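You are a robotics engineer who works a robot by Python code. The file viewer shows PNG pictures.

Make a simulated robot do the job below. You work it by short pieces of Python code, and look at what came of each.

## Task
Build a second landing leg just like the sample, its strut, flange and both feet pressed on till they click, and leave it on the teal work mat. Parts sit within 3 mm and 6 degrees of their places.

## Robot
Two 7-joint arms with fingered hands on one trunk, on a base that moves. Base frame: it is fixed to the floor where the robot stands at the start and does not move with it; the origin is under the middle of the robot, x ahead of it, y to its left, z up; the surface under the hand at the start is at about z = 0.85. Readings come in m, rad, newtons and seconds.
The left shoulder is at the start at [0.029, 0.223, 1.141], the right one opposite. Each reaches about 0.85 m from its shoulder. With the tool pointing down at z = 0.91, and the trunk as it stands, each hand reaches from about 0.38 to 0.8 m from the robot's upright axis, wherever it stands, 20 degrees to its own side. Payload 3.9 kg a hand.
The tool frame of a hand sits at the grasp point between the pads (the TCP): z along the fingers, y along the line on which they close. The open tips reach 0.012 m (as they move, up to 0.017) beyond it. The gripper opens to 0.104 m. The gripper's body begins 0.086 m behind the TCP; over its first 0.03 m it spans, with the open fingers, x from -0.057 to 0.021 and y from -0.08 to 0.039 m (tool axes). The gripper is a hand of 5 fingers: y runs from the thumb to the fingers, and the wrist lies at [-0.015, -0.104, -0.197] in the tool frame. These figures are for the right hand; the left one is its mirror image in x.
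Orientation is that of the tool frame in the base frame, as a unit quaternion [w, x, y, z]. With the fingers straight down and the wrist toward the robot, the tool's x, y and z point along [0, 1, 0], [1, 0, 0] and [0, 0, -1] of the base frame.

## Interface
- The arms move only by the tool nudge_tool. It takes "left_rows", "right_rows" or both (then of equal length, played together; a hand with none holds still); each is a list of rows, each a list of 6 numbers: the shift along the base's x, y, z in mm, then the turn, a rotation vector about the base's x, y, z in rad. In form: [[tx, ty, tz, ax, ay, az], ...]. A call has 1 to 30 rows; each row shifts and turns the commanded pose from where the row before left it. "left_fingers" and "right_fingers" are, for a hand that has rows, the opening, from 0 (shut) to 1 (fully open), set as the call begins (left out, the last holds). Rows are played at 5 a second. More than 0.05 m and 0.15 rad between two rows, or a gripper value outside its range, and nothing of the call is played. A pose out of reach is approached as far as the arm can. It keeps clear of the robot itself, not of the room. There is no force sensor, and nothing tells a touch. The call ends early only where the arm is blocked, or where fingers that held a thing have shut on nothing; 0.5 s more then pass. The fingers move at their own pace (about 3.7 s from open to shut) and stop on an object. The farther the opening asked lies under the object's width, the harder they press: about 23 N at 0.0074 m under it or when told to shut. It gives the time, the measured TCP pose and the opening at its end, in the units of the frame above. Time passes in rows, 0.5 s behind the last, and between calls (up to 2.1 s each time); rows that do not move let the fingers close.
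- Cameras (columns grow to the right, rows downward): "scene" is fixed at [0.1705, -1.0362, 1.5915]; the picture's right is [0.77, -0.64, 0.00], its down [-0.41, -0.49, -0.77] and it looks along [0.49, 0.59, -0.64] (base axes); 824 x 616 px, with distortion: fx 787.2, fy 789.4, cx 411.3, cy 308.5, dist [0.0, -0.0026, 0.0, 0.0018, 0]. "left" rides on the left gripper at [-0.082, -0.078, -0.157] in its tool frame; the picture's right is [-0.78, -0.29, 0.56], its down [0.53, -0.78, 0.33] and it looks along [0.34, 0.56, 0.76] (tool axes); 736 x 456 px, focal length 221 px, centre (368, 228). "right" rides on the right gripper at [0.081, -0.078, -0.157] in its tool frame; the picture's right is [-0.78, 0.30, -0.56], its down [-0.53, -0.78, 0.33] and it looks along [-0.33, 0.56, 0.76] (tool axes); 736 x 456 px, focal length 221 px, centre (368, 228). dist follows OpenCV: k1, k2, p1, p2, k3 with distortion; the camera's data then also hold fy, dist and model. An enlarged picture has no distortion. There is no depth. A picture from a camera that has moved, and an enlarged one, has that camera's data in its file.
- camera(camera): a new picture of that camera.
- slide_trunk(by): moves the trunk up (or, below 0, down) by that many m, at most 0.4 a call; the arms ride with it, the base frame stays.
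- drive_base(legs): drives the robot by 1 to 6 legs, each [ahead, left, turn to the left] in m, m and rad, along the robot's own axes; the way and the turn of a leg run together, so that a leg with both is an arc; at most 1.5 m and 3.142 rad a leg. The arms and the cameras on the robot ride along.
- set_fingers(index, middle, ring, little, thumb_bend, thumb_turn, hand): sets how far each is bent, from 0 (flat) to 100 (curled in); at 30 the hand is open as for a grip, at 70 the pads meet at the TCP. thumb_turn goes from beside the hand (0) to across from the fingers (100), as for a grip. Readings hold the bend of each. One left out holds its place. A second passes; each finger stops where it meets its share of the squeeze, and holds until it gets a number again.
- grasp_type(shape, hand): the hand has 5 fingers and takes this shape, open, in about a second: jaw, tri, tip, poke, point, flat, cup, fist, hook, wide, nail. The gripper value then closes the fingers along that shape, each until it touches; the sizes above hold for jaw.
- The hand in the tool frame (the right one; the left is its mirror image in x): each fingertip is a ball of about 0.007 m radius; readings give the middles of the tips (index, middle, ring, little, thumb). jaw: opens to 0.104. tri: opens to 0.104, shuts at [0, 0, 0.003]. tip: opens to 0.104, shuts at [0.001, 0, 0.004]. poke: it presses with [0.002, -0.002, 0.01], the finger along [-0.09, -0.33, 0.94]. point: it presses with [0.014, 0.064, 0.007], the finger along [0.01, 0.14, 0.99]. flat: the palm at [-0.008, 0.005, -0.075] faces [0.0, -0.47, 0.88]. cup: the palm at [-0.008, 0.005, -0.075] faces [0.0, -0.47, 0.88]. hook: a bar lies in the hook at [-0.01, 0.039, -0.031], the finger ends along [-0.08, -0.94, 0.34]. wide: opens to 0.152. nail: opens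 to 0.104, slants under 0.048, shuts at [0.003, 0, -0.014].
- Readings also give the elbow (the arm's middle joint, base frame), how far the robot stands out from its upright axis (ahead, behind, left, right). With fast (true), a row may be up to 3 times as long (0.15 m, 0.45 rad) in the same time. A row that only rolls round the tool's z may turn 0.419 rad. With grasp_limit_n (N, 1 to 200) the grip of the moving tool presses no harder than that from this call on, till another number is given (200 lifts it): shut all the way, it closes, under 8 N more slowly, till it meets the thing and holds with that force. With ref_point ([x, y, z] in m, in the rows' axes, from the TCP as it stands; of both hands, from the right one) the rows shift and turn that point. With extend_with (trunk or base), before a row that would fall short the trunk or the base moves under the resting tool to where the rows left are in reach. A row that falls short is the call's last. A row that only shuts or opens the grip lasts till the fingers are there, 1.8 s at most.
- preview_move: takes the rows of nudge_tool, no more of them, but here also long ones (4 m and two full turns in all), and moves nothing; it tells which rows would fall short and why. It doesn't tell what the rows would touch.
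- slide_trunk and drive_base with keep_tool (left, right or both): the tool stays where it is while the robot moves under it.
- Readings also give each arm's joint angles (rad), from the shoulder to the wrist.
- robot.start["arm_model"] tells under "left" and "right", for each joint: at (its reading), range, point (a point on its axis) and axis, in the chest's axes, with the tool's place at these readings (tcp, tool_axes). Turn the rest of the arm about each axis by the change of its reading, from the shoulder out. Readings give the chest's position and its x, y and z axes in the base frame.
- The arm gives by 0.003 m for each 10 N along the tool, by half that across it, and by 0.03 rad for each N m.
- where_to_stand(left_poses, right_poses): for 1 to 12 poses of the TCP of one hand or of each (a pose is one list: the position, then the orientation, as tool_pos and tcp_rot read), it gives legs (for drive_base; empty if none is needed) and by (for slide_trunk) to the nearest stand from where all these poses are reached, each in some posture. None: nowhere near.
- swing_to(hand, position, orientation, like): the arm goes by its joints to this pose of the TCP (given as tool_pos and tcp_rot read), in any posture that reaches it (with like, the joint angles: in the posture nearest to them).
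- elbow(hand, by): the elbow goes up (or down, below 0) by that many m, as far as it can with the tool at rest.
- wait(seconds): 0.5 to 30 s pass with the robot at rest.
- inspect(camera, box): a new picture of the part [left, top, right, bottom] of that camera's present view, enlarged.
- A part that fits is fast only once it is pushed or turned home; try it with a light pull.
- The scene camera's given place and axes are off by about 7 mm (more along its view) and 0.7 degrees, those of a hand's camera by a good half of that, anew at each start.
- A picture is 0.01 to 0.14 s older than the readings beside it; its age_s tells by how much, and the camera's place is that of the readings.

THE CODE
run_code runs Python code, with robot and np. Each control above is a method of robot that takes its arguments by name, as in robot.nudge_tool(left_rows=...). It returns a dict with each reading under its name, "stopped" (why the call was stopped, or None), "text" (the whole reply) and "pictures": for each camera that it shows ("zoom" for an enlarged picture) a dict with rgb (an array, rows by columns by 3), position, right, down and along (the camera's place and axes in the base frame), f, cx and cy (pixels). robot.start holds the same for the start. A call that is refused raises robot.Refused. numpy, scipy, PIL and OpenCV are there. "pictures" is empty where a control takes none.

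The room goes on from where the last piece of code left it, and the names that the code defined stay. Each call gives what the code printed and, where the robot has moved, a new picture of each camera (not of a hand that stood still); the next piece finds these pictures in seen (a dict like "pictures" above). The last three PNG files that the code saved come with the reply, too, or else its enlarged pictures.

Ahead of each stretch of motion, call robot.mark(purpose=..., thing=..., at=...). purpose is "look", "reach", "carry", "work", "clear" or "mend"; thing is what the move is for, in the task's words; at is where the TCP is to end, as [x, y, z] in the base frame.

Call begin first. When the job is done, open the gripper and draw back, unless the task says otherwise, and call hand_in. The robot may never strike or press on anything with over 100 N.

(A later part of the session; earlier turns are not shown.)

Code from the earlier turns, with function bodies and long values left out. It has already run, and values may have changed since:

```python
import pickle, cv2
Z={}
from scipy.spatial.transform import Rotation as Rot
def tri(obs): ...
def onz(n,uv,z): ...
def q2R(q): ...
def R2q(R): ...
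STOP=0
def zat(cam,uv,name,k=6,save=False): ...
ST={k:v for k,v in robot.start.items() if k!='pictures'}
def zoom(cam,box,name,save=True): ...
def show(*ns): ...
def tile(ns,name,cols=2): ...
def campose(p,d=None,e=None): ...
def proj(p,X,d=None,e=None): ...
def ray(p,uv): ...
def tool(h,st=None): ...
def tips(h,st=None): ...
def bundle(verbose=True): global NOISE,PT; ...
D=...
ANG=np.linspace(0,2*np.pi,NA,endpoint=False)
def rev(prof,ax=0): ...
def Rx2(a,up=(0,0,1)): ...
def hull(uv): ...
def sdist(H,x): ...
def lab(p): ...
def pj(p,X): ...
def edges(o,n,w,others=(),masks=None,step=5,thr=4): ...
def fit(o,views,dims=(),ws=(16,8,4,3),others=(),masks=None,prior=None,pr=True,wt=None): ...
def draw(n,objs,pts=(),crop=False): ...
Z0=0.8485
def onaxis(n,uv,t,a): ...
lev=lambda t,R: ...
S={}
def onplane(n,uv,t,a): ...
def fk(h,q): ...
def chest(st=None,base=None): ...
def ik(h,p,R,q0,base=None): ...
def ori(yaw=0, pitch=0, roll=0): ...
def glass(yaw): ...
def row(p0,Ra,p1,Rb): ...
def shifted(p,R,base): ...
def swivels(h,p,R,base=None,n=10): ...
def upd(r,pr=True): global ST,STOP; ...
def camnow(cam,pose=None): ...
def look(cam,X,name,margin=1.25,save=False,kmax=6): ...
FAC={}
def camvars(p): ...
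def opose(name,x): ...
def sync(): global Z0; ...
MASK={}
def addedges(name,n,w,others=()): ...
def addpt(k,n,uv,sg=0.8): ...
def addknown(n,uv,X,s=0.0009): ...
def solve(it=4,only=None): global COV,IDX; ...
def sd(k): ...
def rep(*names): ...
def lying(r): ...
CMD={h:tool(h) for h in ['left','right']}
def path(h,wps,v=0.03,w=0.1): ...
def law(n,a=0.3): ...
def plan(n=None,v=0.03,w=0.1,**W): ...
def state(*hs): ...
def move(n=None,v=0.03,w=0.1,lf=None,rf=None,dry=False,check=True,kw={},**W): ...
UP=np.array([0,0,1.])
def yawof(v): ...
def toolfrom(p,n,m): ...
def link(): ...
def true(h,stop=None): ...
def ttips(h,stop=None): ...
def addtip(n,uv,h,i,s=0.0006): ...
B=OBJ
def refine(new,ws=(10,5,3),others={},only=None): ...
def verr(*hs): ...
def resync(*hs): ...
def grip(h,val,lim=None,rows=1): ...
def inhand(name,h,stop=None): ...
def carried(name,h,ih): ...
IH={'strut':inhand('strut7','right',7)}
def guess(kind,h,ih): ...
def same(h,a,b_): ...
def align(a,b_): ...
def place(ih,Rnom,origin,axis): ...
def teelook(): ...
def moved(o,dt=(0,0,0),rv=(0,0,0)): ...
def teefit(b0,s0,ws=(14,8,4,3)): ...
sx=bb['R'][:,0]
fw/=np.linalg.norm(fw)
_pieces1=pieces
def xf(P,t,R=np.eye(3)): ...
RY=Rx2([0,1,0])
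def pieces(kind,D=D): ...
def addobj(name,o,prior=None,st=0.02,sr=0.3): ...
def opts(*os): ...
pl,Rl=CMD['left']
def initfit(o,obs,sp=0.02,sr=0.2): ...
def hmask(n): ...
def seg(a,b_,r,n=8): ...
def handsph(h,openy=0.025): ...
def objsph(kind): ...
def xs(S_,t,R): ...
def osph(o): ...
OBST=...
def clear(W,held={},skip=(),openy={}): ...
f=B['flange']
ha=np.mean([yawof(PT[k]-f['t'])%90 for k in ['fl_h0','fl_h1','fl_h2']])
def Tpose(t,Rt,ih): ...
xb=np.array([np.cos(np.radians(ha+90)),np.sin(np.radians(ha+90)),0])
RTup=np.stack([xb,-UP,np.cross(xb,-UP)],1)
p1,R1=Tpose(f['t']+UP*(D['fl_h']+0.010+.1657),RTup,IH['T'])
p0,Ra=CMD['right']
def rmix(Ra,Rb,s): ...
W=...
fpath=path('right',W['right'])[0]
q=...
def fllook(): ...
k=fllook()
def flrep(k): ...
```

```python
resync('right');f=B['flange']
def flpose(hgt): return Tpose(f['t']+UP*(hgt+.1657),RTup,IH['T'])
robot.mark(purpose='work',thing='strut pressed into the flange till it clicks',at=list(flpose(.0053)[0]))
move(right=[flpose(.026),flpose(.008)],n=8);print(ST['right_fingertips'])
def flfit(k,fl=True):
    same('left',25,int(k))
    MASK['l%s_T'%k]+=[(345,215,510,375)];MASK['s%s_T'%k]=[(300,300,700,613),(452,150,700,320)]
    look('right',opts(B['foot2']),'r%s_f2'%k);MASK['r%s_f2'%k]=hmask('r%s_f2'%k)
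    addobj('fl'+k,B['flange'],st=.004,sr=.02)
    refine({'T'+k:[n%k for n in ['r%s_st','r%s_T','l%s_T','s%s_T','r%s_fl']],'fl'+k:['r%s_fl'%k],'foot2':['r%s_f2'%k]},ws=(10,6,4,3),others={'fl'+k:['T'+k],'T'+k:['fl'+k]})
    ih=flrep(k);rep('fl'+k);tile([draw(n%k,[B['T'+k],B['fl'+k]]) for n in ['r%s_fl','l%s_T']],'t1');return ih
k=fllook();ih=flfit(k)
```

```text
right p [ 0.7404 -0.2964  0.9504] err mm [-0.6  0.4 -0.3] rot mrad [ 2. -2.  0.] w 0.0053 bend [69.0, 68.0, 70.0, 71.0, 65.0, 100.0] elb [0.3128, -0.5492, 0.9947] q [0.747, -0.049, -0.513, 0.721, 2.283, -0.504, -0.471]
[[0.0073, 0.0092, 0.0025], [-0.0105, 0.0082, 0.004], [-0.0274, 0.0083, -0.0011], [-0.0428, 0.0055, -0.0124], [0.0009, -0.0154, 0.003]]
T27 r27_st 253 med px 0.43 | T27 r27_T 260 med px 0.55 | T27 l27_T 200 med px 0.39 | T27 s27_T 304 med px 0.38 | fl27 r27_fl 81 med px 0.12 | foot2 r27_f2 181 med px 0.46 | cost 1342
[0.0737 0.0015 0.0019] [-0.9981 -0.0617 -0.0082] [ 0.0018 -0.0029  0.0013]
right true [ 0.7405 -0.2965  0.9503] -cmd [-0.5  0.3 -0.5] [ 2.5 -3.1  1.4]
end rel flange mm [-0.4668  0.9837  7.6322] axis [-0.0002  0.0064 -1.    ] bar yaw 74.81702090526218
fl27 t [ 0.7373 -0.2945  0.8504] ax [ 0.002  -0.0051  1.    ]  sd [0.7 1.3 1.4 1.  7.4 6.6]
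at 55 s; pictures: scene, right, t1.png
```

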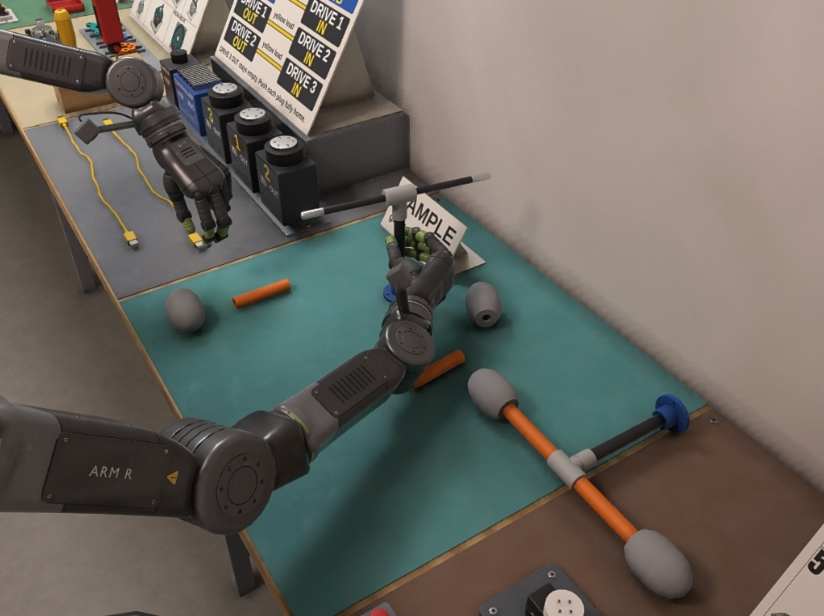

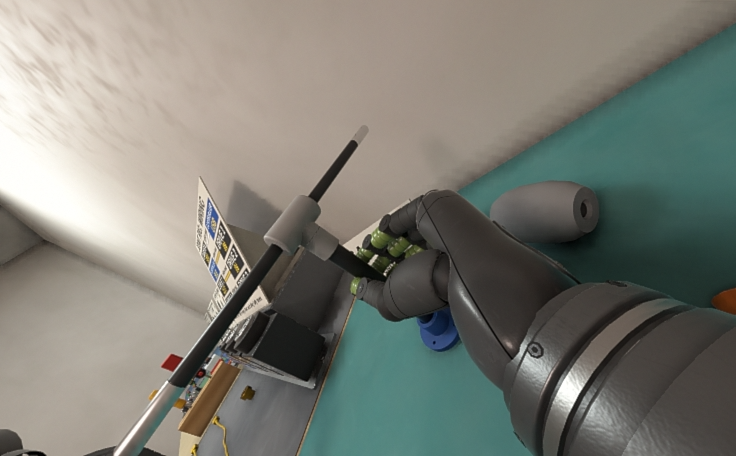

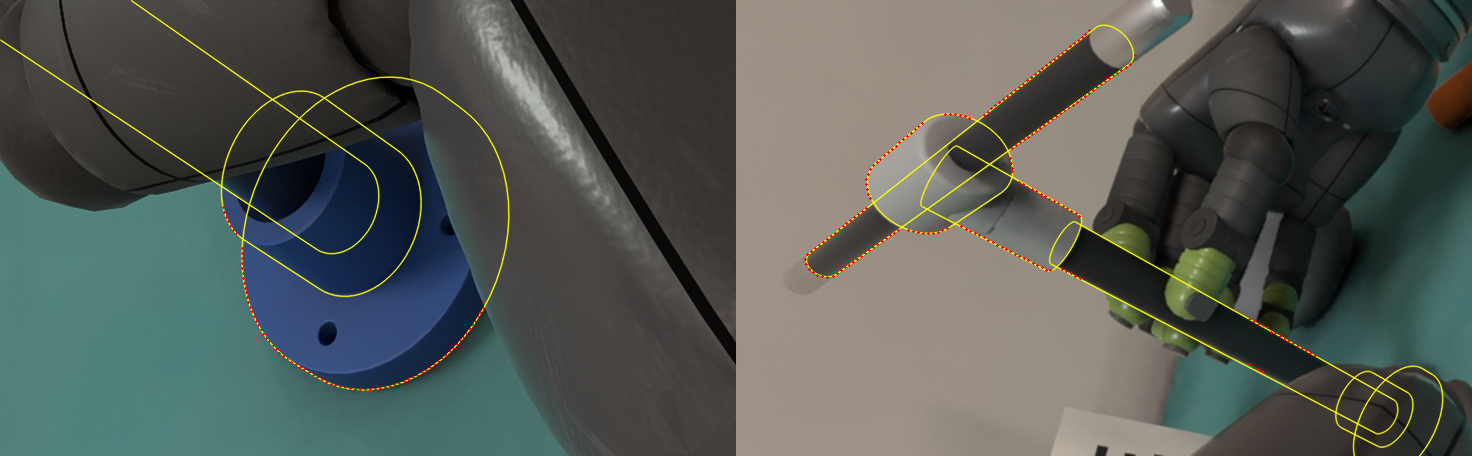

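```python
p,R=CMD['right'];move(right=[(p-UP*0.0065,R)],n=4);print(ST['right_fingertips'])
k=fllook();ih=flfit(k)
```

```text
right p [ 0.7419 -0.2961  0.9481] err mm [0.9 0.7 3.9] rot mrad [ 5. -8. -2.] w 0.0054 bend [69.0, 69.0, 70.0, 71.0, 65.0, 100.0] elb [0.318, -0.5506, 1.0009] q [0.768, -0.031, -0.592, 0.691, 2.438, -0.501, -0.557]
[[0.0081, 0.0091, 0.0043], [-0.0105, 0.0082, 0.004], [-0.0274, 0.0083, -0.0011], [-0.0428, 0.0055, -0.0124], [0.0027, -0.0153, 0.0031]]
T28 r28_st 250 med px 0.4 | T28 r28_T 261 med px 0.49 | T28 l28_T 207 med px 0.38 | T28 s28_T 304 med px 0.35 | fl28 r28_fl 81 med px 0.13 | foot2 r28_f2 182 med px 0.47 | cost 1427
[0.0744 0.002  0.0021] [-0.9976 -0.0682 -0.0127] [ 0.0026 -0.003   0.0012]
right true [ 0.7404 -0.2966  0.948 ] -cmd [-0.5  0.2  3.8] [ 5.4 -7.8  1.1]
end rel flange mm [-0.8453  0.874   6.2006] axis [-0.0027  0.0062 -1.    ] bar yaw 74.90571905702589
fl28 t [ 0.7372 -0.2944  0.8502] ax [ 0.0045 -0.005   1.    ]  sd [0.8 1.4 1.5 1.  7.  7.3]
at 57 s; pictures: scene, t1.png
```

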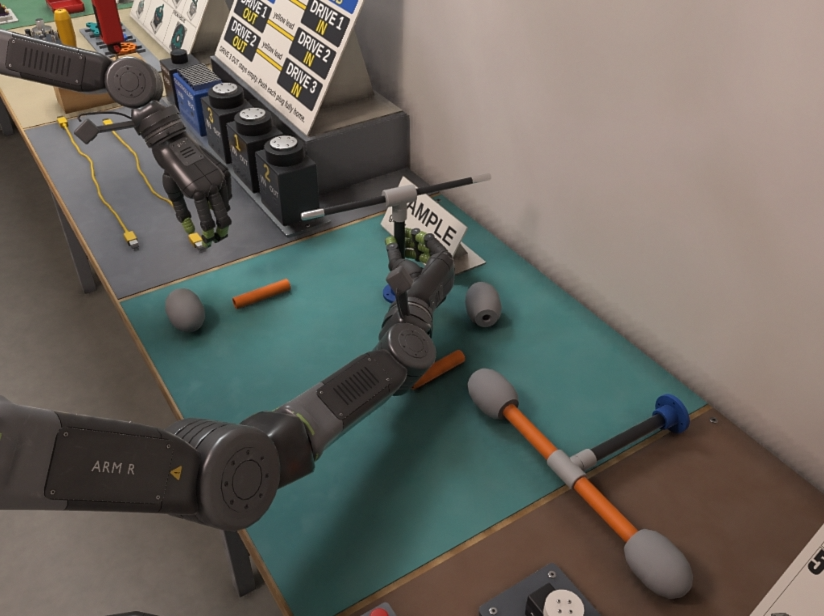

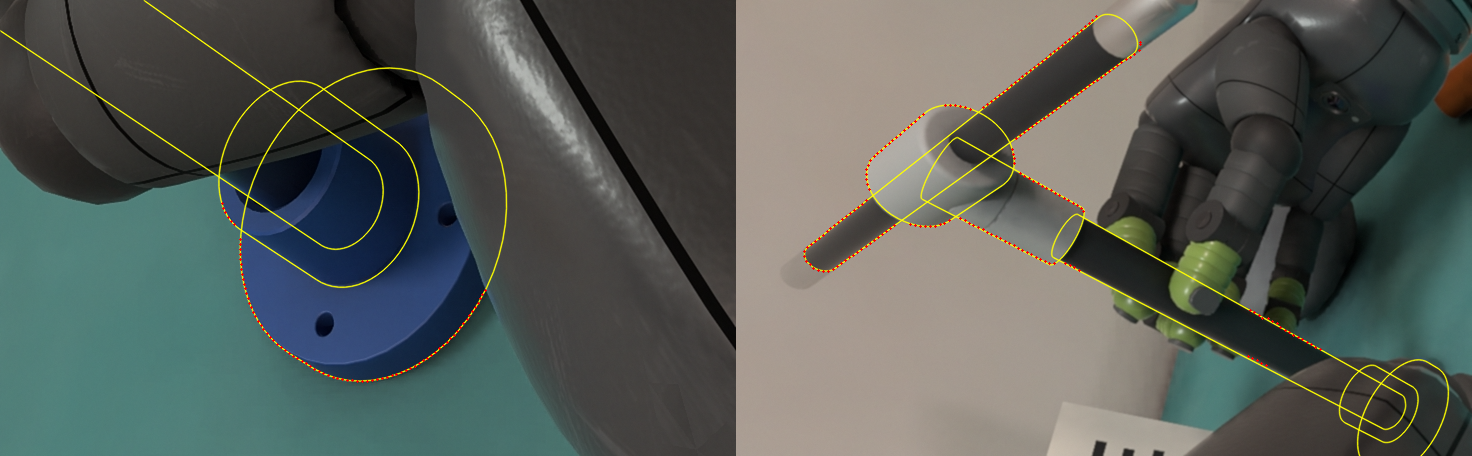

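```python
p,R=CMD['right'];move(right=[(p-UP*0.004,R)],n=3);print(ST['right_fingertips'])
k=fllook();ih=flfit(k)
```

```text
right p [ 0.7409 -0.2951  0.9482] err mm [-0.1  1.7  8. ] rot mrad [  9. -12.   2.] w 0.0056 bend [69.0, 69.0, 70.0, 71.0, 65.0, 100.0] elb [0.3205, -0.5519, 1.0014] q [0.784, -0.028, -0.632, 0.663, 2.524, -0.506, -0.609]
[[0.0071, 0.0099, 0.0039], [-0.0105, 0.0082, 0.004], [-0.0274, 0.0083, -0.0011], [-0.0428, 0.0055, -0.0124], [0.0027, -0.0153, 0.0031]]
T29 r29_st 246 med px 0.38 | T29 r29_T 260 med px 0.48 | T29 l29_T 203 med px 0.35 | T29 s29_T 294 med px 0.32 | fl29 r29_fl 81 med px 0.12 | foot2 r29_f2 183 med px 0.46 | cost 1508
[0.0748 0.0024 0.0031] [-0.9972 -0.0718 -0.0226] [ 0.003  -0.0028  0.0015]
right true [ 0.7408 -0.2959  0.9473] -cmd [-0.2  0.9  7. ] [  8.3 -11.5   1.9]
end rel flange mm [-0.551   1.1328  5.8231] axis [-0.0044 -0.0001 -1.    ] bar yaw 74.78198580782362
fl29 t [ 0.7375 -0.2941  0.8496] ax [ 0.0044 -0.0022  1.    ]  sd [0.8 1.4 1.5 1.  7.  7.2]
at 58 s; pictures: scene, t1.png
```

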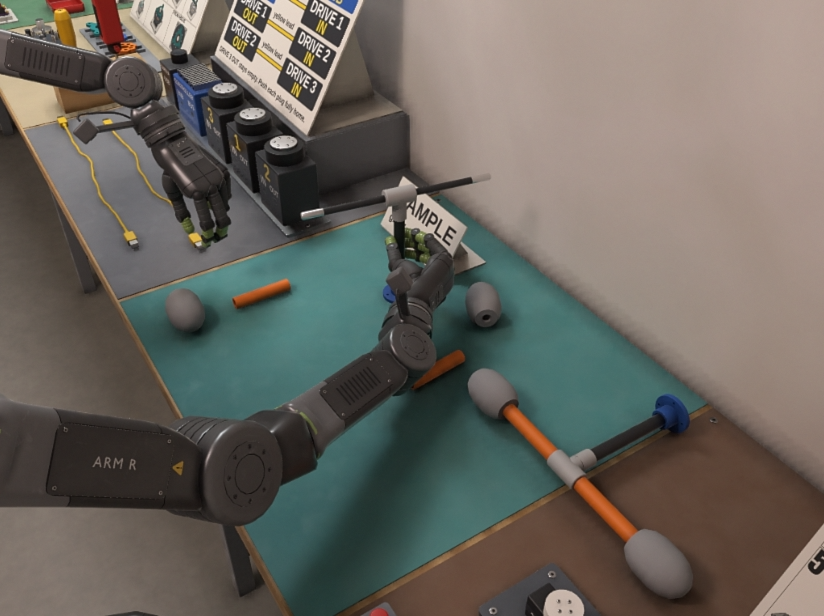

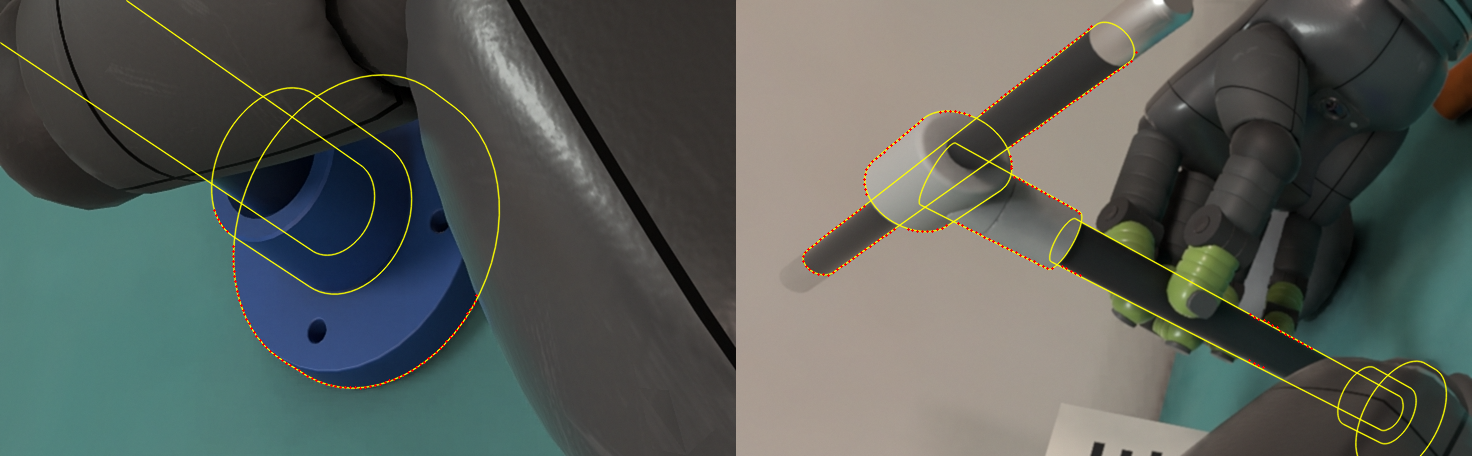

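```python
addobj('sT',dict(S['bar'],kind='T'),lambda t,R,z:[(t[2]-z-.025)/.001,R[2,0]/.002,R[2,1]/.005])
def sleeves(T): return [dict(kind='sleeve',t=T['t']+T['R'][:,0]*s*.0665,R=T['R']) for s in(-1,1)]
look('left',opts(dict(S['bar'],kind='Tf')),'l29_sample')
for n in ['s_stee','s_sflange']:
    MASK[n,'sT']=[hull(pj(Z[n],xf(rev([(-.045,.010),(.06,.010)]),o['t'],o['R'])))[0] for o in sleeves(B['sT'])]
refine({'sT':['s_stee','s_sflange']},ws=(8,4,3),others={'sT':['sfl']})
rep('sT','sfl');print((B['sfl']['t']-B['sT']['t'])@B['sT']['R'],Z0)
for k in ['27','28','29']: print(B['T'+k]['t'],B['T'+k]['t'][2]-Z0)
```

```text
sT s_stee 234 med px 0.26 | sT s_sflange 191 med px 0.31 | cost 1521
sT t [ 0.6731 -0.6924  0.874 ] ax [-0.1154 -0.9933  0.0003]  sd [0.6 0.4 0.8 4.1 1.9 2.5]
sfl t [ 0.8425 -0.7125  0.8743] ax [-0.9936  0.1131  0.0067]  sd [0.3 0.2 0.3 1.  3.2 3. ]
[0.0005 0.1706 0.0012] 0.8502067784286896
[ 0.7378 -0.2952  1.024 ] 0.17375265933634887
[ 0.7378 -0.2953  1.0225] 0.17229809350892633
[ 0.7384 -0.294   1.0221] 0.17191554943688525
at 58 s; pictures: 241_zoom.png
```

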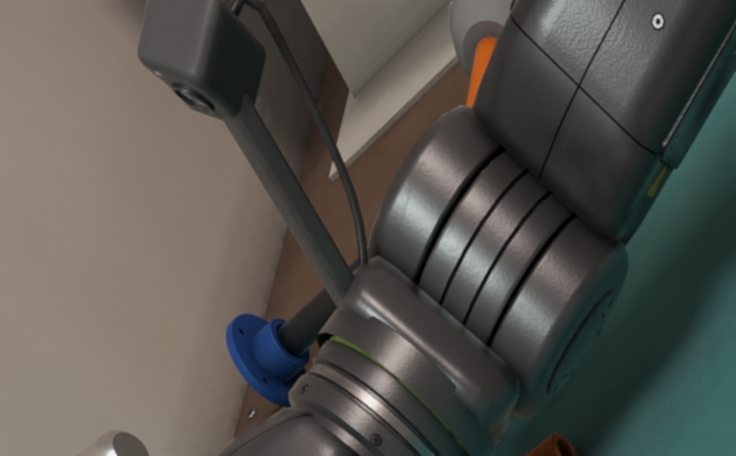

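```python
p,R=CMD['right']
robot.mark(purpose='work',thing='light pull on the flange (lift it by the strut)',at=list(p+UP*0.018))
move(right=[(p+UP*0.018,R)],n=5);print(ST['right_fingertips'])
k=fllook();same('left',25,int(k))
MASK['l%s_T'%k]+=[(345,215,510,375)];MASK['s%s_T'%k]=[(300,300,700,613),(452,150,700,320)]
look('right',opts(B['foot2']),'r%s_f2'%k);MASK['r%s_f2'%k]=hmask('r%s_f2'%k)
refine({'T'+k:[n%k for n in ['r%s_st','r%s_T','l%s_T','s%s_T']],'foot2':['r%s_f2'%k]},ws=(10,6,4,3),others={'T'+k:['flange']});ih=flrep(k)
tile([draw(n%k,[dict(B['T'+k],kind='Tf')]) for n in ['r%s_fl','l%s_T']],'t1')
```

```text
right p [ 0.7413 -0.2988  0.957 ] err mm [ 0.3 -2.  -1.2] rot mrad [5. 1. 1.] w 0.0057 bend [68.0, 68.0, 70.0, 71.0, 65.0, 100.0] elb [0.3212, -0.5638, 1.0015] q [0.778, 0.01, -0.677, 0.75, 2.499, -0.449, -0.524]
[[0.0039, 0.01, 0.0042], [-0.0109, 0.0093, 0.0043], [-0.0268, 0.0095, -0.0015], [-0.0428, 0.0055, -0.0124], [-0.0005, -0.0153, 0.0038]]
T30 r30_st 254 med px 0.42 | T30 r30_T 253 med px 0.45 | T30 l30_T 201 med px 0.38 | T30 s30_T 307 med px 0.29 | foot2 r30_f2 171 med px 0.46 | cost 1598
[0.0729 0.0027 0.002 ] [-0.9974 -0.0712 -0.011 ] [ 0.001  -0.0024  0.0012]
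right true [ 0.7409 -0.2979  0.9568] -cmd [-0.1 -1.1 -1.4] [4.5 1.6 3.3]
end rel flange mm [-0.9357 -0.4486 13.5128] axis [-0.0148  0.0074 -0.9999] bar yaw 74.66695944598771
at 59 s; pictures: scene, right, t1.png
```

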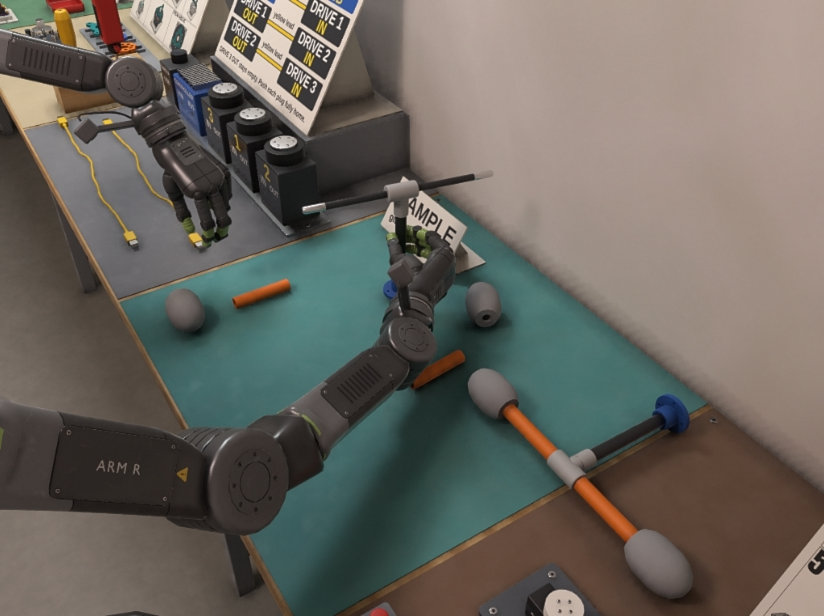

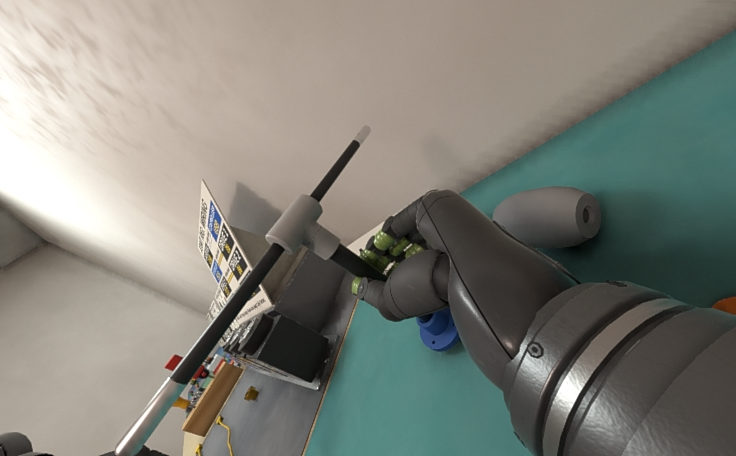

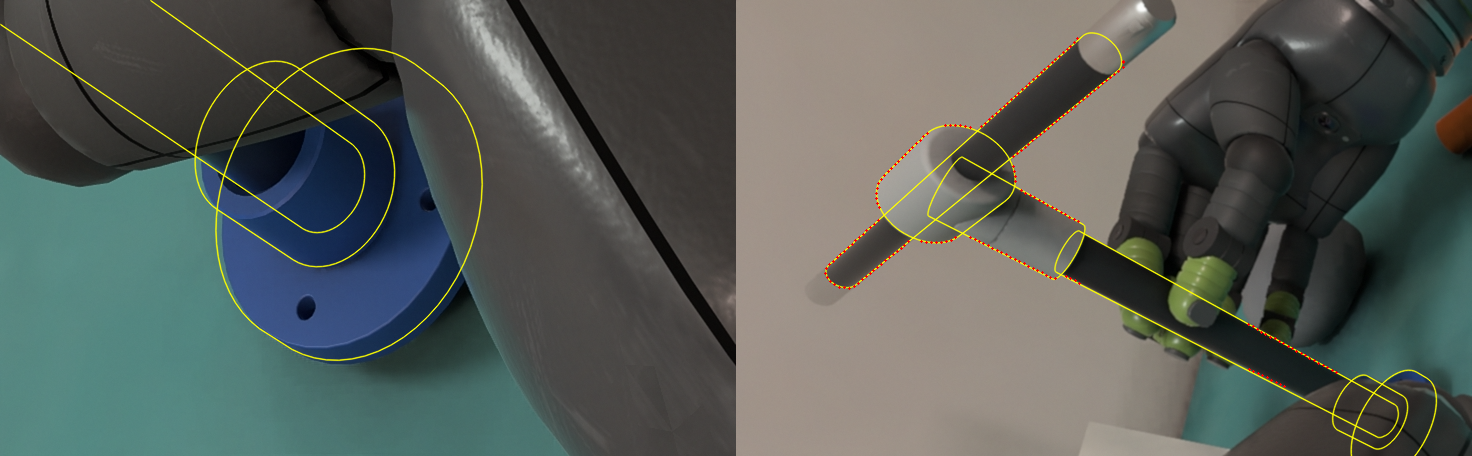

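```python
def coax(name,T,d0,ax=1,sgn=-1,kind='flange',lat=.0002,ang=.01):
    t=B[T];addobj(name,dict(kind=kind,t=t['t']+t['R'][:,ax]*d0,R=Rx2(sgn*t['R'][:,ax])))
    oth=[i for i in range(3) if i!=ax]
    def f(x,y):
        a,Ra=opose(name,x);c,Rc=opose(T,y);return np.r_[((a-c)@Rc)[oth]/lat,(Ra[:,0]@Rc)[oth]/ang]
    FAC['po',name]=([('o',name),('o',T)],f,0)
def rel(a,T): return ((B[a]['t']-B[T]['t'])@B[T]['R']*1000).round(2),(B[a]['R'][:,0]@B[T]['R']).round(3)
for k in ['27','28','29','30']:
    coax('fl'+k,'T'+k,.1725);refine({'fl'+k:['r%s_fl'%k]},ws=(8,4,3),others={'fl'+k:['T'+k]});print(k,rel('fl'+k,'T'+k),B['fl'+k]['t'])
```

```text
fl27 r27_fl 81 med px 0.11 | cost 1598
27 (array([  0.09, 174.12,  -0.02]), array([-0.   , -1.   ,  0.001])) [ 0.7377 -0.294   0.8498]
fl28 r28_fl 82 med px 0.12 | cost 1598
28 (array([  0.02, 172.43,  -0.01]), array([-0.001, -1.   , -0.001])) [ 0.7374 -0.2942  0.85  ]
fl29 r29_fl 82 med px 0.14 | cost 1598
29 (array([  0.02, 172.72,  -0.  ]), array([-0.001, -1.   ,  0.003])) [ 0.7377 -0.294   0.8493]
fl30 r30_fl 82 med px 0.11 | cost 1601
30 (array([  0.02, 172.54,  -0.  ]), array([-0.002, -1.   ,  0.001])) [ 0.7372 -0.2955  0.8572]
at 59 s; pictures: none, as the robot has not moved
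```

```python
T=B['T30'];X=T['t']+T['R'][:,1]*.036
def crop(n,X,w=180,h=140,s=4,gain=1.5):
    u=pj(Z[n],X)[0].astype(int);im=Z[n]['rgb'];x0=int(np.clip(u[0]-w//2,0,im.shape[1]-w));y0=int(np.clip(u[1]-h//2,0,im.shape[0]-h))
    return cv2.resize((255*(im[y0:y0+h,x0:x0+w]/255.)**(1/gain)).astype(np.uint8),None,fx=s,fy=s,interpolation=cv2.INTER_CUBIC)
for c in ['left','right']: look(c,X,c[0]+'30_j')
tile([crop('l30_j',X),crop('r30_j',X)],'t1')
```

```text
at 59 s; pictures: t1.png
```

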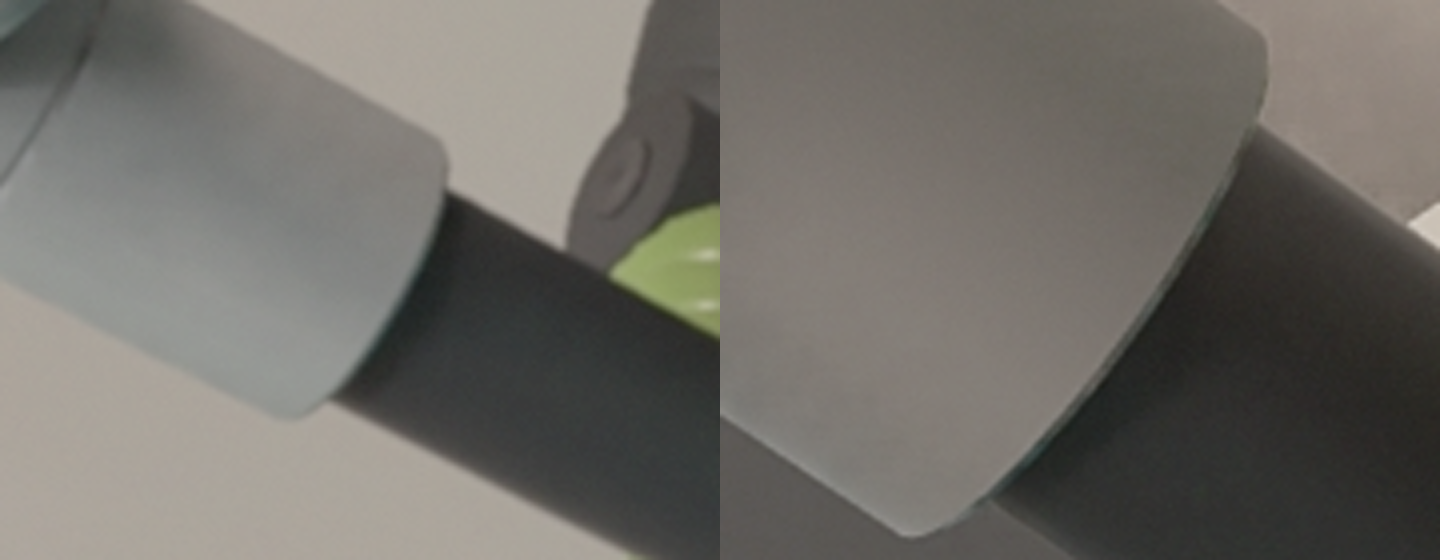

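```python
_pieces2=pieces
def pieces(kind,D=D):
    if not kind.startswith('T'): return _pieces1(kind,D)
    P=_pieces1('bar',D)+[xf(_pieces1('strut',D)[0],[0,D['sock_l']+.0008,0],RY)]
    if 'f' in kind: P+=[xf(q,[0,.1724,0],Rx2([0,-1,0])) for q in _pieces1('flange',D)]
    return P
IH['T']=inhand('T30','right');resync();OBST.pop('flange')
s1=B['sl1'];a=s1['R'][:,0];gR=ori(yawof(a)-90,0,-2.5);print(gR[:,0]);gp=s1['t']+a*(0.05-D['sl_l']/2)+gR[:,1]*0.0015;gp[2]=Z0+0.035
robot.mark(purpose='reach',thing='left orange sleeve',at=list(gp))
upd(robot.grasp_type(shape='jaw',hand='left'))
W={'left':[(gp+[-.006,.012,.018],ori(-92)),(gp,gR)]};clear(W,{'right':('Tf',IH['T'])},openy={'left':.04})
move(n=9,lf=0.32,**W);k=str(STOP);print(ST['left_fingertips'])
look('left',opts(s1),'l'+k+'_sl',1.3);look('left',opts(B['foot1']),'l'+k+'_f1');look('scene',tips('left'),'s'+k+'_lh');look('right',opts(B['foot2']),'r'+k+'_f2');link()
MASK['l'+k+'_sl']=hmask('l'+k+'_sl');MASK['r'+k+'_f2']=hmask('r'+k+'_f2')
refine({'sl1':['l'+k+'_sl'],'foot1':['l'+k+'_f1'],'foot2':['r'+k+'_f2']},ws=(14,6,3));verr()
tile([draw(n,[s1],ttips('left')) for n in ['l'+k+'_sl','s'+k+'_lh']],'t1')
```

```text
[ 0.9944 -0.0958 -0.0436]
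left-mat 21@1.00; left-sl1 26@1.00
left p [ 0.5757 -0.1764  0.8855] err mm [0.2 1.8 0.3] rot mrad [-2.  4.  0.] w 0.0333 bend [58.0, 57.0, 57.0, 57.0, 57.0, 100.0] elb [0.3783, 0.0983, 1.1743] q [1.401, 0.826, -1.735, 1.421, 2.15, -0.99, -1.236]
[[-0.0061, 0.0233, 0.0038], [0.0118, 0.0233, 0.0044], [0.0274, 0.0245, 0.0003], [0.0428, 0.027, -0.0122], [-0.0001, -0.0252, 0.0033]]
sl1 l32_sl 166 med px 0.24 | foot1 l32_f1 226 med px 0.5 | foot2 r32_f2 169 med px 0.46 | cost 1657
left true [ 0.5759 -0.1776  0.8851] -cmd [ 0.4  0.6 -0. ] [-2.6  4.4  1.3]
right true [ 0.7417 -0.298   0.957 ] -cmd [ 0.8 -0.1  0.2] [ 1.   0.1 -0.7]
at 62 s; pictures: scene, left, t1.png
```

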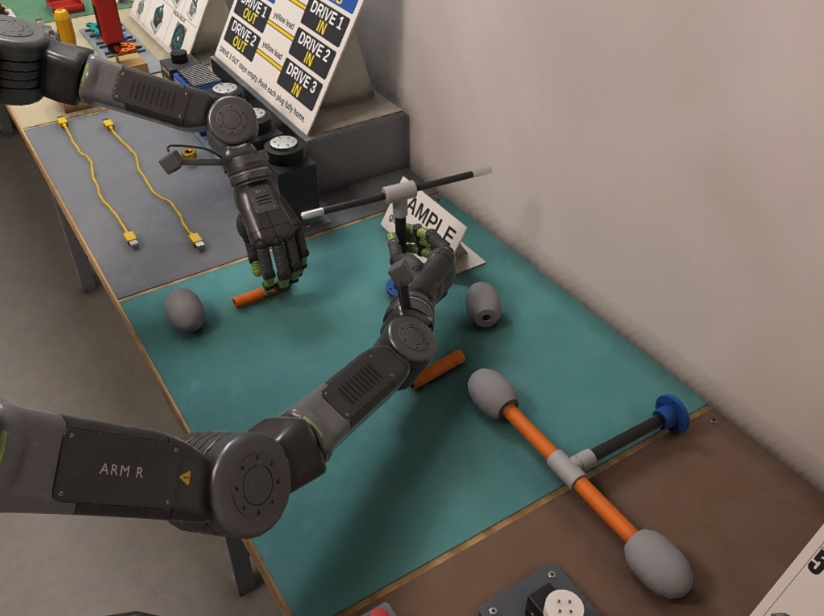

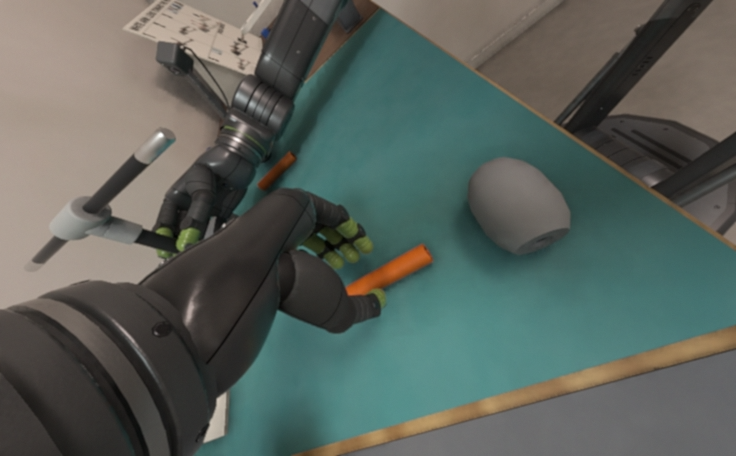

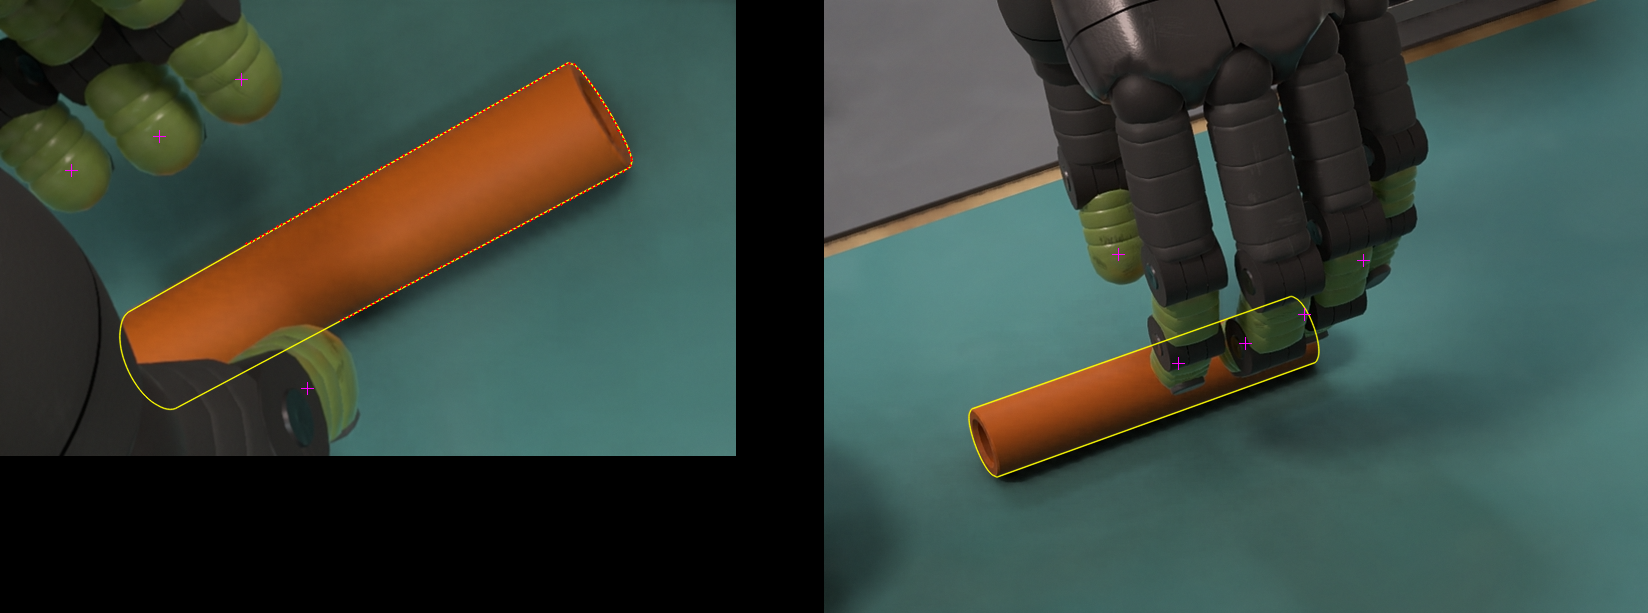

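```python
resync('left');gp[2]=Z0+0.0108
robot.mark(purpose='reach',thing='left orange sleeve',at=list(gp))
move(left=[(gp,gR)],n=4);grip('left',0.0);k=str(STOP)
look('left',opts(s1),'l'+k+'_sl',1.3);look('left',opts(B['foot1']),'l'+k+'_f1');look('scene',tips('left'),'s'+k+'_lh');link()
refine({'foot1':['l'+k+'_f1']},ws=(14,6,3));verr('left')
MASK['l'+k+'_sl']=hmask('l'+k+'_sl');u=pj(Z['s'+k+'_lh'],ttips('left'));MASK['s'+k+'_lh']=[(u[0,0]-40,0,824,613),(u[4,0]-35,0,824,u[4,1]+35)]
addobj('sl1_'+k,s1);refine({'sl1_'+k:['l'+k+'_sl','s'+k+'_lh']},ws=(20,10,5,3));IH['sl']=inhand('sl1_'+k,'left');print(IH['sl'][0],IH['sl'][1][:,0])
tile([draw(n,[B['sl1_'+k]],ttips('left')) for n in ['l'+k+'_sl','s'+k+'_lh']],'t1')
```

```text
left p [ 0.5759 -0.1781  0.8627] err mm [0.4 0.1 1.8] rot mrad [ 2. -2.  2.] w 0.0339 bend [58.0, 58.0, 57.0, 57.0, 57.0, 100.0] elb [0.3772, 0.0919, 1.1653] q [1.354, 0.805, -1.731, 1.389, 2.136, -0.963, -1.262]
left p [ 0.5757 -0.1777  0.8623] err mm [0.2 0.5 1.4] rot mrad [ 2. -2. -0.] w 0.0129 bend [64.0, 67.0, 70.0, 69.0, 65.0, 100.0] elb [0.3772, 0.0919, 1.1653] q [1.354, 0.805, -1.731, 1.388, 2.136, -0.963, -1.264]
[[-0.0054, 0.0147, 0.0038], [0.0119, 0.0117, 0.0033], [0.0269, 0.008, -0.0006], [0.0423, 0.0103, -0.0126], [-0.0016, -0.0129, 0.0022]]
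foot1 l34_f1 219 med px 0.42 | cost 1672
left true [ 0.5753 -0.1783  0.8619] -cmd [-0.2 -0.1  1. ] [ 2.4 -1.  -0.5]
sl1_34 l34_sl 159 med px 0.36 | sl1_34 s34_lh 26 med px 1.83 | cost 1720
[-0.0054  0.0036  0.0053] [ 0.9839 -0.1017  0.147 ]
at 66 s; pictures: scene, left, t1.png
```

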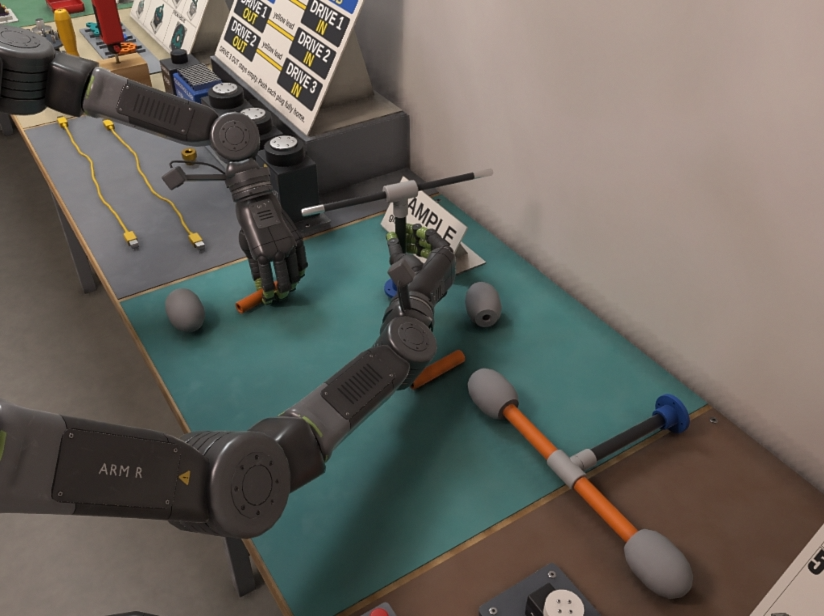

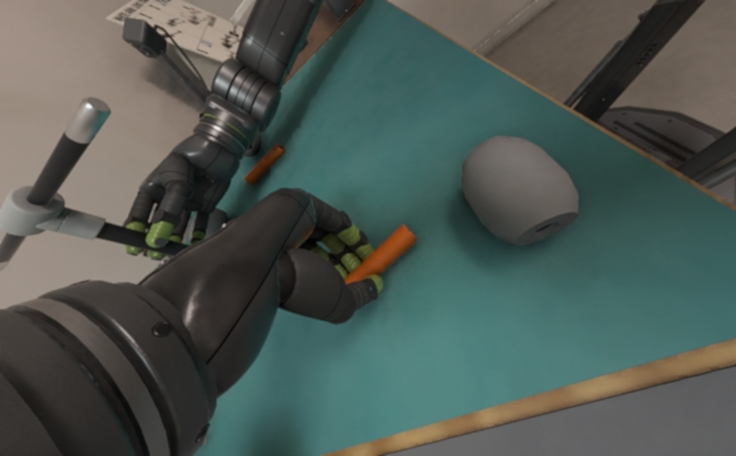

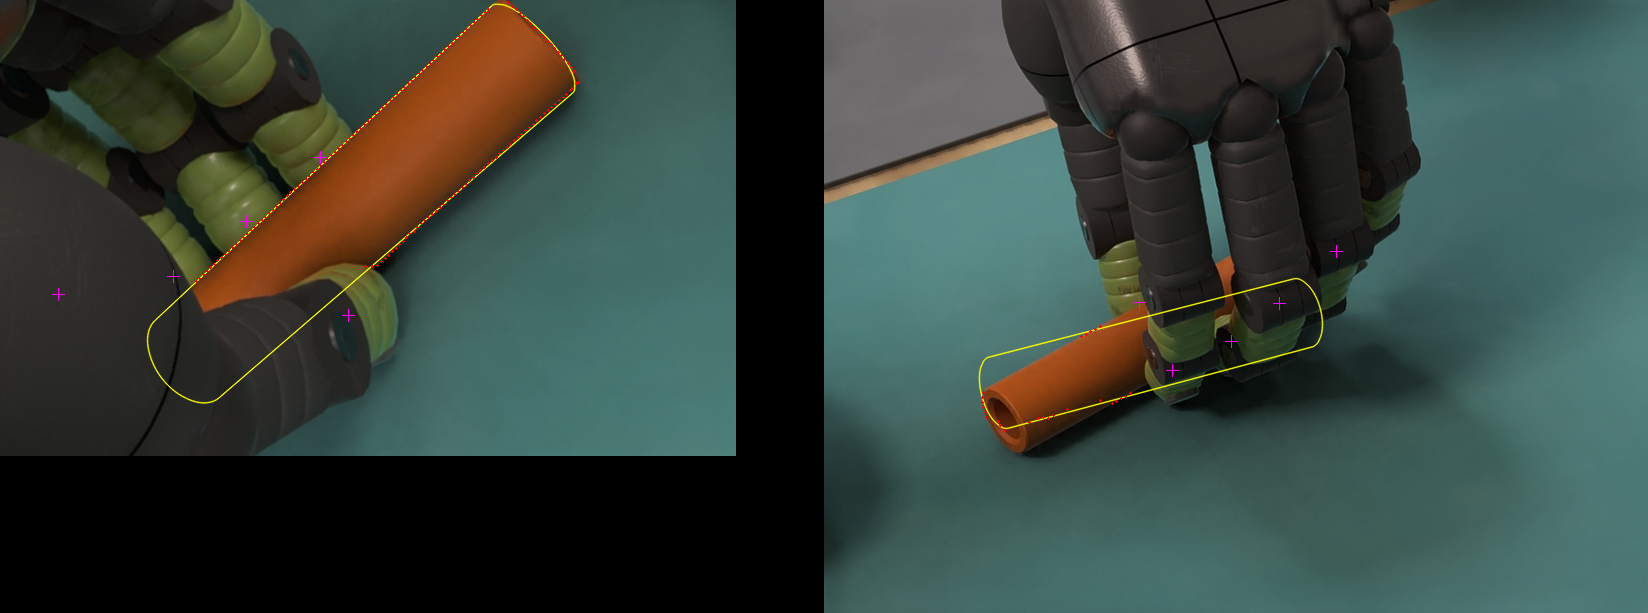

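```python
addobj('sl1_'+k,moved(s1,(0,-.0025,0),(0,0,.2)));refine({'sl1_'+k:['l'+k+'_sl','s'+k+'_lh']},ws=(14,8,4,3));IH['sl']=inhand('sl1_'+k,'left');print(IH['sl'][0],IH['sl'][1][:,0])
OBST.pop('sl1');resync()
YW=-5.6;fw=np.array([np.cos(np.radians(YW)),np.sin(np.radians(YW)),0]);sx=np.cross(fw,UP);RT=np.stack([sx,fw,UP],1);TC=np.array([0.58,-0.36,Z0+0.030])
pr,Rr=Tpose(TC,RT,IH['T']);pl,Rl=place(IH['sl'],ori(YW,14),TC-sx*(0.141+0.012+D['sl_l']/2),-sx);print(pr,pl,Rl)
p0,Ra=CMD['right'];q0,Qa=CMD['left']
W={'right':[(p0+[-.015,-.008,.028],rmix(Ra,Rr,.06)),(p0*.4+pr*.6+[0,-.01,.06],rmix(Ra,Rr,.6)),(pr+[0,-.006,.03],rmix(Ra,Rr,.97)),(pr,Rr)],
   'left':[(q0+[0,.006,.025],rmix(Qa,Rl,.05)),(pl+[0,.03,.02],rmix(Qa,Rl,.8)),(pl,Rl)]}
HELD={'right':('Tf',IH['T']),'left':('sleeve',IH['sl'])}
clear(W,HELD,openy={'left':.014,'right':.014});move(dry=True,**W)
```

```text
sl1_34 l34_sl 160 med px 0.19 | sl1_34 s34_lh 68 med px 0.28 | cost 1681
[-0.0061  0.0021  0.0029] [ 0.9733 -0.2257 -0.0419]
Traceback (most recent call last):
  File "code58", line 3, in <module>
    OBST.pop('sl1');resync()
                    ~~~~~~^^
  File "code25", line 3, in resync
    for h in hs or ['left','right']: CMD[h]=true(h)
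                                            ~~~~^^^
  File "code23", line 15, in true
    stop=STOP if stop is None else stop;return toolfrom(GP[h,stop],V['n',h,stop],V['m',h])
                                                        ~~^^^^^^^^
KeyError: ('right', 34)
at 66 s; pictures: none, as the robot has not moved
```

```python
resync('left')
YW=-5.6;fw=np.array([np.cos(np.radians(YW)),np.sin(np.radians(YW)),0]);sx=np.cross(fw,UP);RT=np.stack([sx,fw,UP],1);TC=np.array([0.58,-0.36,Z0+0.030])
pr,Rr=Tpose(TC,RT,IH['T']);pl,Rl=place(IH['sl'],ori(YW,14),TC-sx*(0.141+0.012+D['sl_l']/2),-sx);print(pr,pl,Rl)
p0,Ra=CMD['right'];q0,Qa=CMD['left']
W={'right':[(p0+[-.015,-.008,.028],rmix(Ra,Rr,.06)),(p0*.4+pr*.6+[0,-.01,.06],rmix(Ra,Rr,.6)),(pr+[0,-.006,.03],rmix(Ra,Rr,.97)),(pr,Rr)],
   'left':[(q0+[0,.006,.025],rmix(Qa,Rl,.05)),(pl+[0,.03,.02],rmix(Qa,Rl,.8)),(pl,Rl)]}
HELD={'right':('Tf',IH['T']),'left':('sleeve',IH['sl'])}
clear(W,HELD,openy={'left':.014,'right':.014});move(dry=True,**W)
```

```text
[ 0.6528 -0.3646  0.881 ] [ 0.5986 -0.1577  0.8825] [[ 0.323   0.9176  0.2318]
 [ 0.9463 -0.3167 -0.0648]
 [ 0.0139  0.2403 -0.9706]]
left-mat -3@0.00; left_load-mat 0@0.00; right_load-mat 5@1.00; right_load-left_load 10@1.00; left_load-right_load 10@1.00; right-mat 16@1.00; right-sl2 22@0.00; right_load-foot2 26@1.00; right-foot2 32@0.00; left-right_load 42@1.00; right_load-left 42@1.00; right_load-sign 43@0.00
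PREVIEW 25 every row is in reach
left fingertips at the last pose, as now bent (base frame): [[0.612, -0.168, 0.881], [0.614, -0.151, 0.882], [0.615, -0.134, 0.884], [0.619, -0.119, 0.896], [0.587, -0.155, 0.876]]
right fingertips at the last pose, as now bent (base frame): [[0.647, -0.354, 0.878], [0.665, -0.355, 0.877], [0.68, -0.355, 0.882], [0.696, -0.358, 0.893], [0.652, -0.379, 0.88]]
at 66 s; pictures: scene
```

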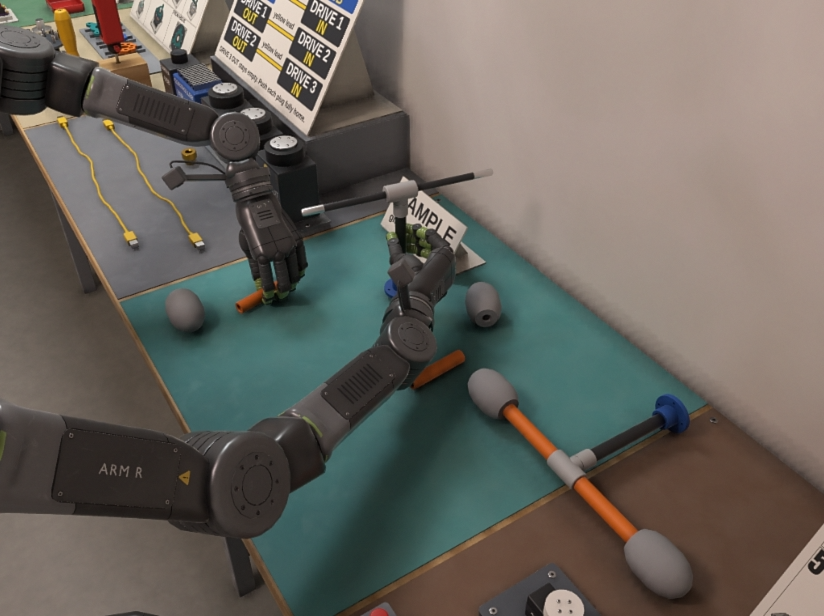

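```python
def dmin(A,C): return (np.linalg.norm(A[:,None,:3]-C[None,:,:3],axis=2)-A[:,3:]-C[:,3]).min()
f2=B['foot2'];f1=B['foot1'];s2=B['sl2']
G2=(f2['t']+f2['R'][:,0]*.03+UP*.001,ori(yawof(f2['R'][:,0])-90,14));G1=(f1['t']+f1['R'][:,0]*.03+UP*.002,ori(yawof(f1['R'][:,0])+90,0));GS=(s2['t']+s2['R'][:,0]*(.025-.0435)+UP*.003,ori(90.4))
H2=xs(handsph('left',.04),*G2);H1=xs(handsph('right',.04),*G1);HS=xs(handsph('right',.024),*GS)
res=[]
for yw in (-15,-5.6,5,15):
  f_=np.array([np.cos(np.radians(yw)),np.sin(np.radians(yw)),0]);s_=np.cross(f_,UP);R_=np.stack([s_,f_,UP],1)
  for x in np.arange(.50,.63,.01):
    for y in np.arange(-.42,-.25,.01):
        c=np.array([x,y,Z0+.026]);A=xs(objsph('Tf'),c,R_);FL=xs(objsph('foot'),c-s_*.11,Rx2(-s_))
        HL=np.r_[xs(handsph('left',.04),c-s_*.185,ori(yw,14)),xs(handsph('left',.04),c-s_*.14,ori(yw,14))];HR=xs(handsph('right',.035),c+s_*.185,ori(yw,-12))
        d=[dmin(A,HS),dmin(A,H2),dmin(np.r_[A,FL],H1),dmin(HL,OBST['foot1']),dmin(HR,OBST['sample'])];res.append((min(d),yw,x,y,np.array(d)*1000))
for yw in (-15,-5.6,5,15):
    for r in sorted([r for r in res if r[1]==yw],key=lambda r:-r[0])[:3]: print(yw,round(r[2],3),round(r[3],3),r[4].round())
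for h,seq in [('left',[(pl,Rl),(G2[0]+[-.05,.04,.06],G2[1]),G2]),('right',[(pr,Rr),GS,([.56,-.45,.88],ori(0,-12)),(G1[0]+[0,0,.06],G1[1]),G1])]:
    p,R=CMD[h];rows=[]
    for p1,R1 in seq: rows.append(row(p,R,p1,R1));p,R=np.array(p1),R1
    print(robot.preview_move(**{h+'_rows':rows})['text'].split('\n')[0])
print(ik('left',*G2,np.array([1.2,-.1,-.5,.5,.4,-.8,0])),ik('right',*G1,np.array([1.2,-.2,-1.4,1.6,.5,-1.8,1.8])))
```

```text
-15 0.56 -0.26 [ 86.  52.  53.  56. 108.]
-15 0.57 -0.26 [88. 47. 61. 66. 99.]
-15 0.62 -0.26 [ 52.  45. 106. 102.  54.]
-5.6 0.58 -0.26 [67. 68. 54. 51. 56.]
-5.6 0.59 -0.26 [58. 67. 63. 60. 48.]
-5.6 0.58 -0.27 [65. 58. 51. 47. 52.]
5 0.59 -0.26 [36. 93. 42. 32. 29.]
5 0.6 -0.26 [28. 94. 51. 42. 25.]
5 0.58 -0.26 [44. 93. 34. 23. 33.]
15 0.53 -0.41 [22. 42. 20. 23. 25.]
15 0.62 -0.26 [18. 82. 47. 37. 38.]
15 0.61 -0.26 [17. 92. 39. 27. 35.]
every row is in reach
right hand would fall short: row 1 (row 1: joint 4 at its end (1 is at the shoulder); short by 0.088 m and 1.449 rad; another posture of the arm reaches the last pose; with extend_with the robot looks for a place from which the rows are in reach)
(array([ 1.0856, -0.1597, -0.477 ,  0.437 ,  0.5666, -0.6184, -0.2915]), np.float64(0.001642467377663793), array([ 0.4113, -0.1932,  1.0847])) (array([ 1.074 , -0.3049, -1.6334,  1.448 ,  0.4452, -1.7554,  1.7677]), np.float64(0.0003501930208503729), array([ 0.3614, -0.4573,  1.0732]))
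at 66 s; pictures: scene
```

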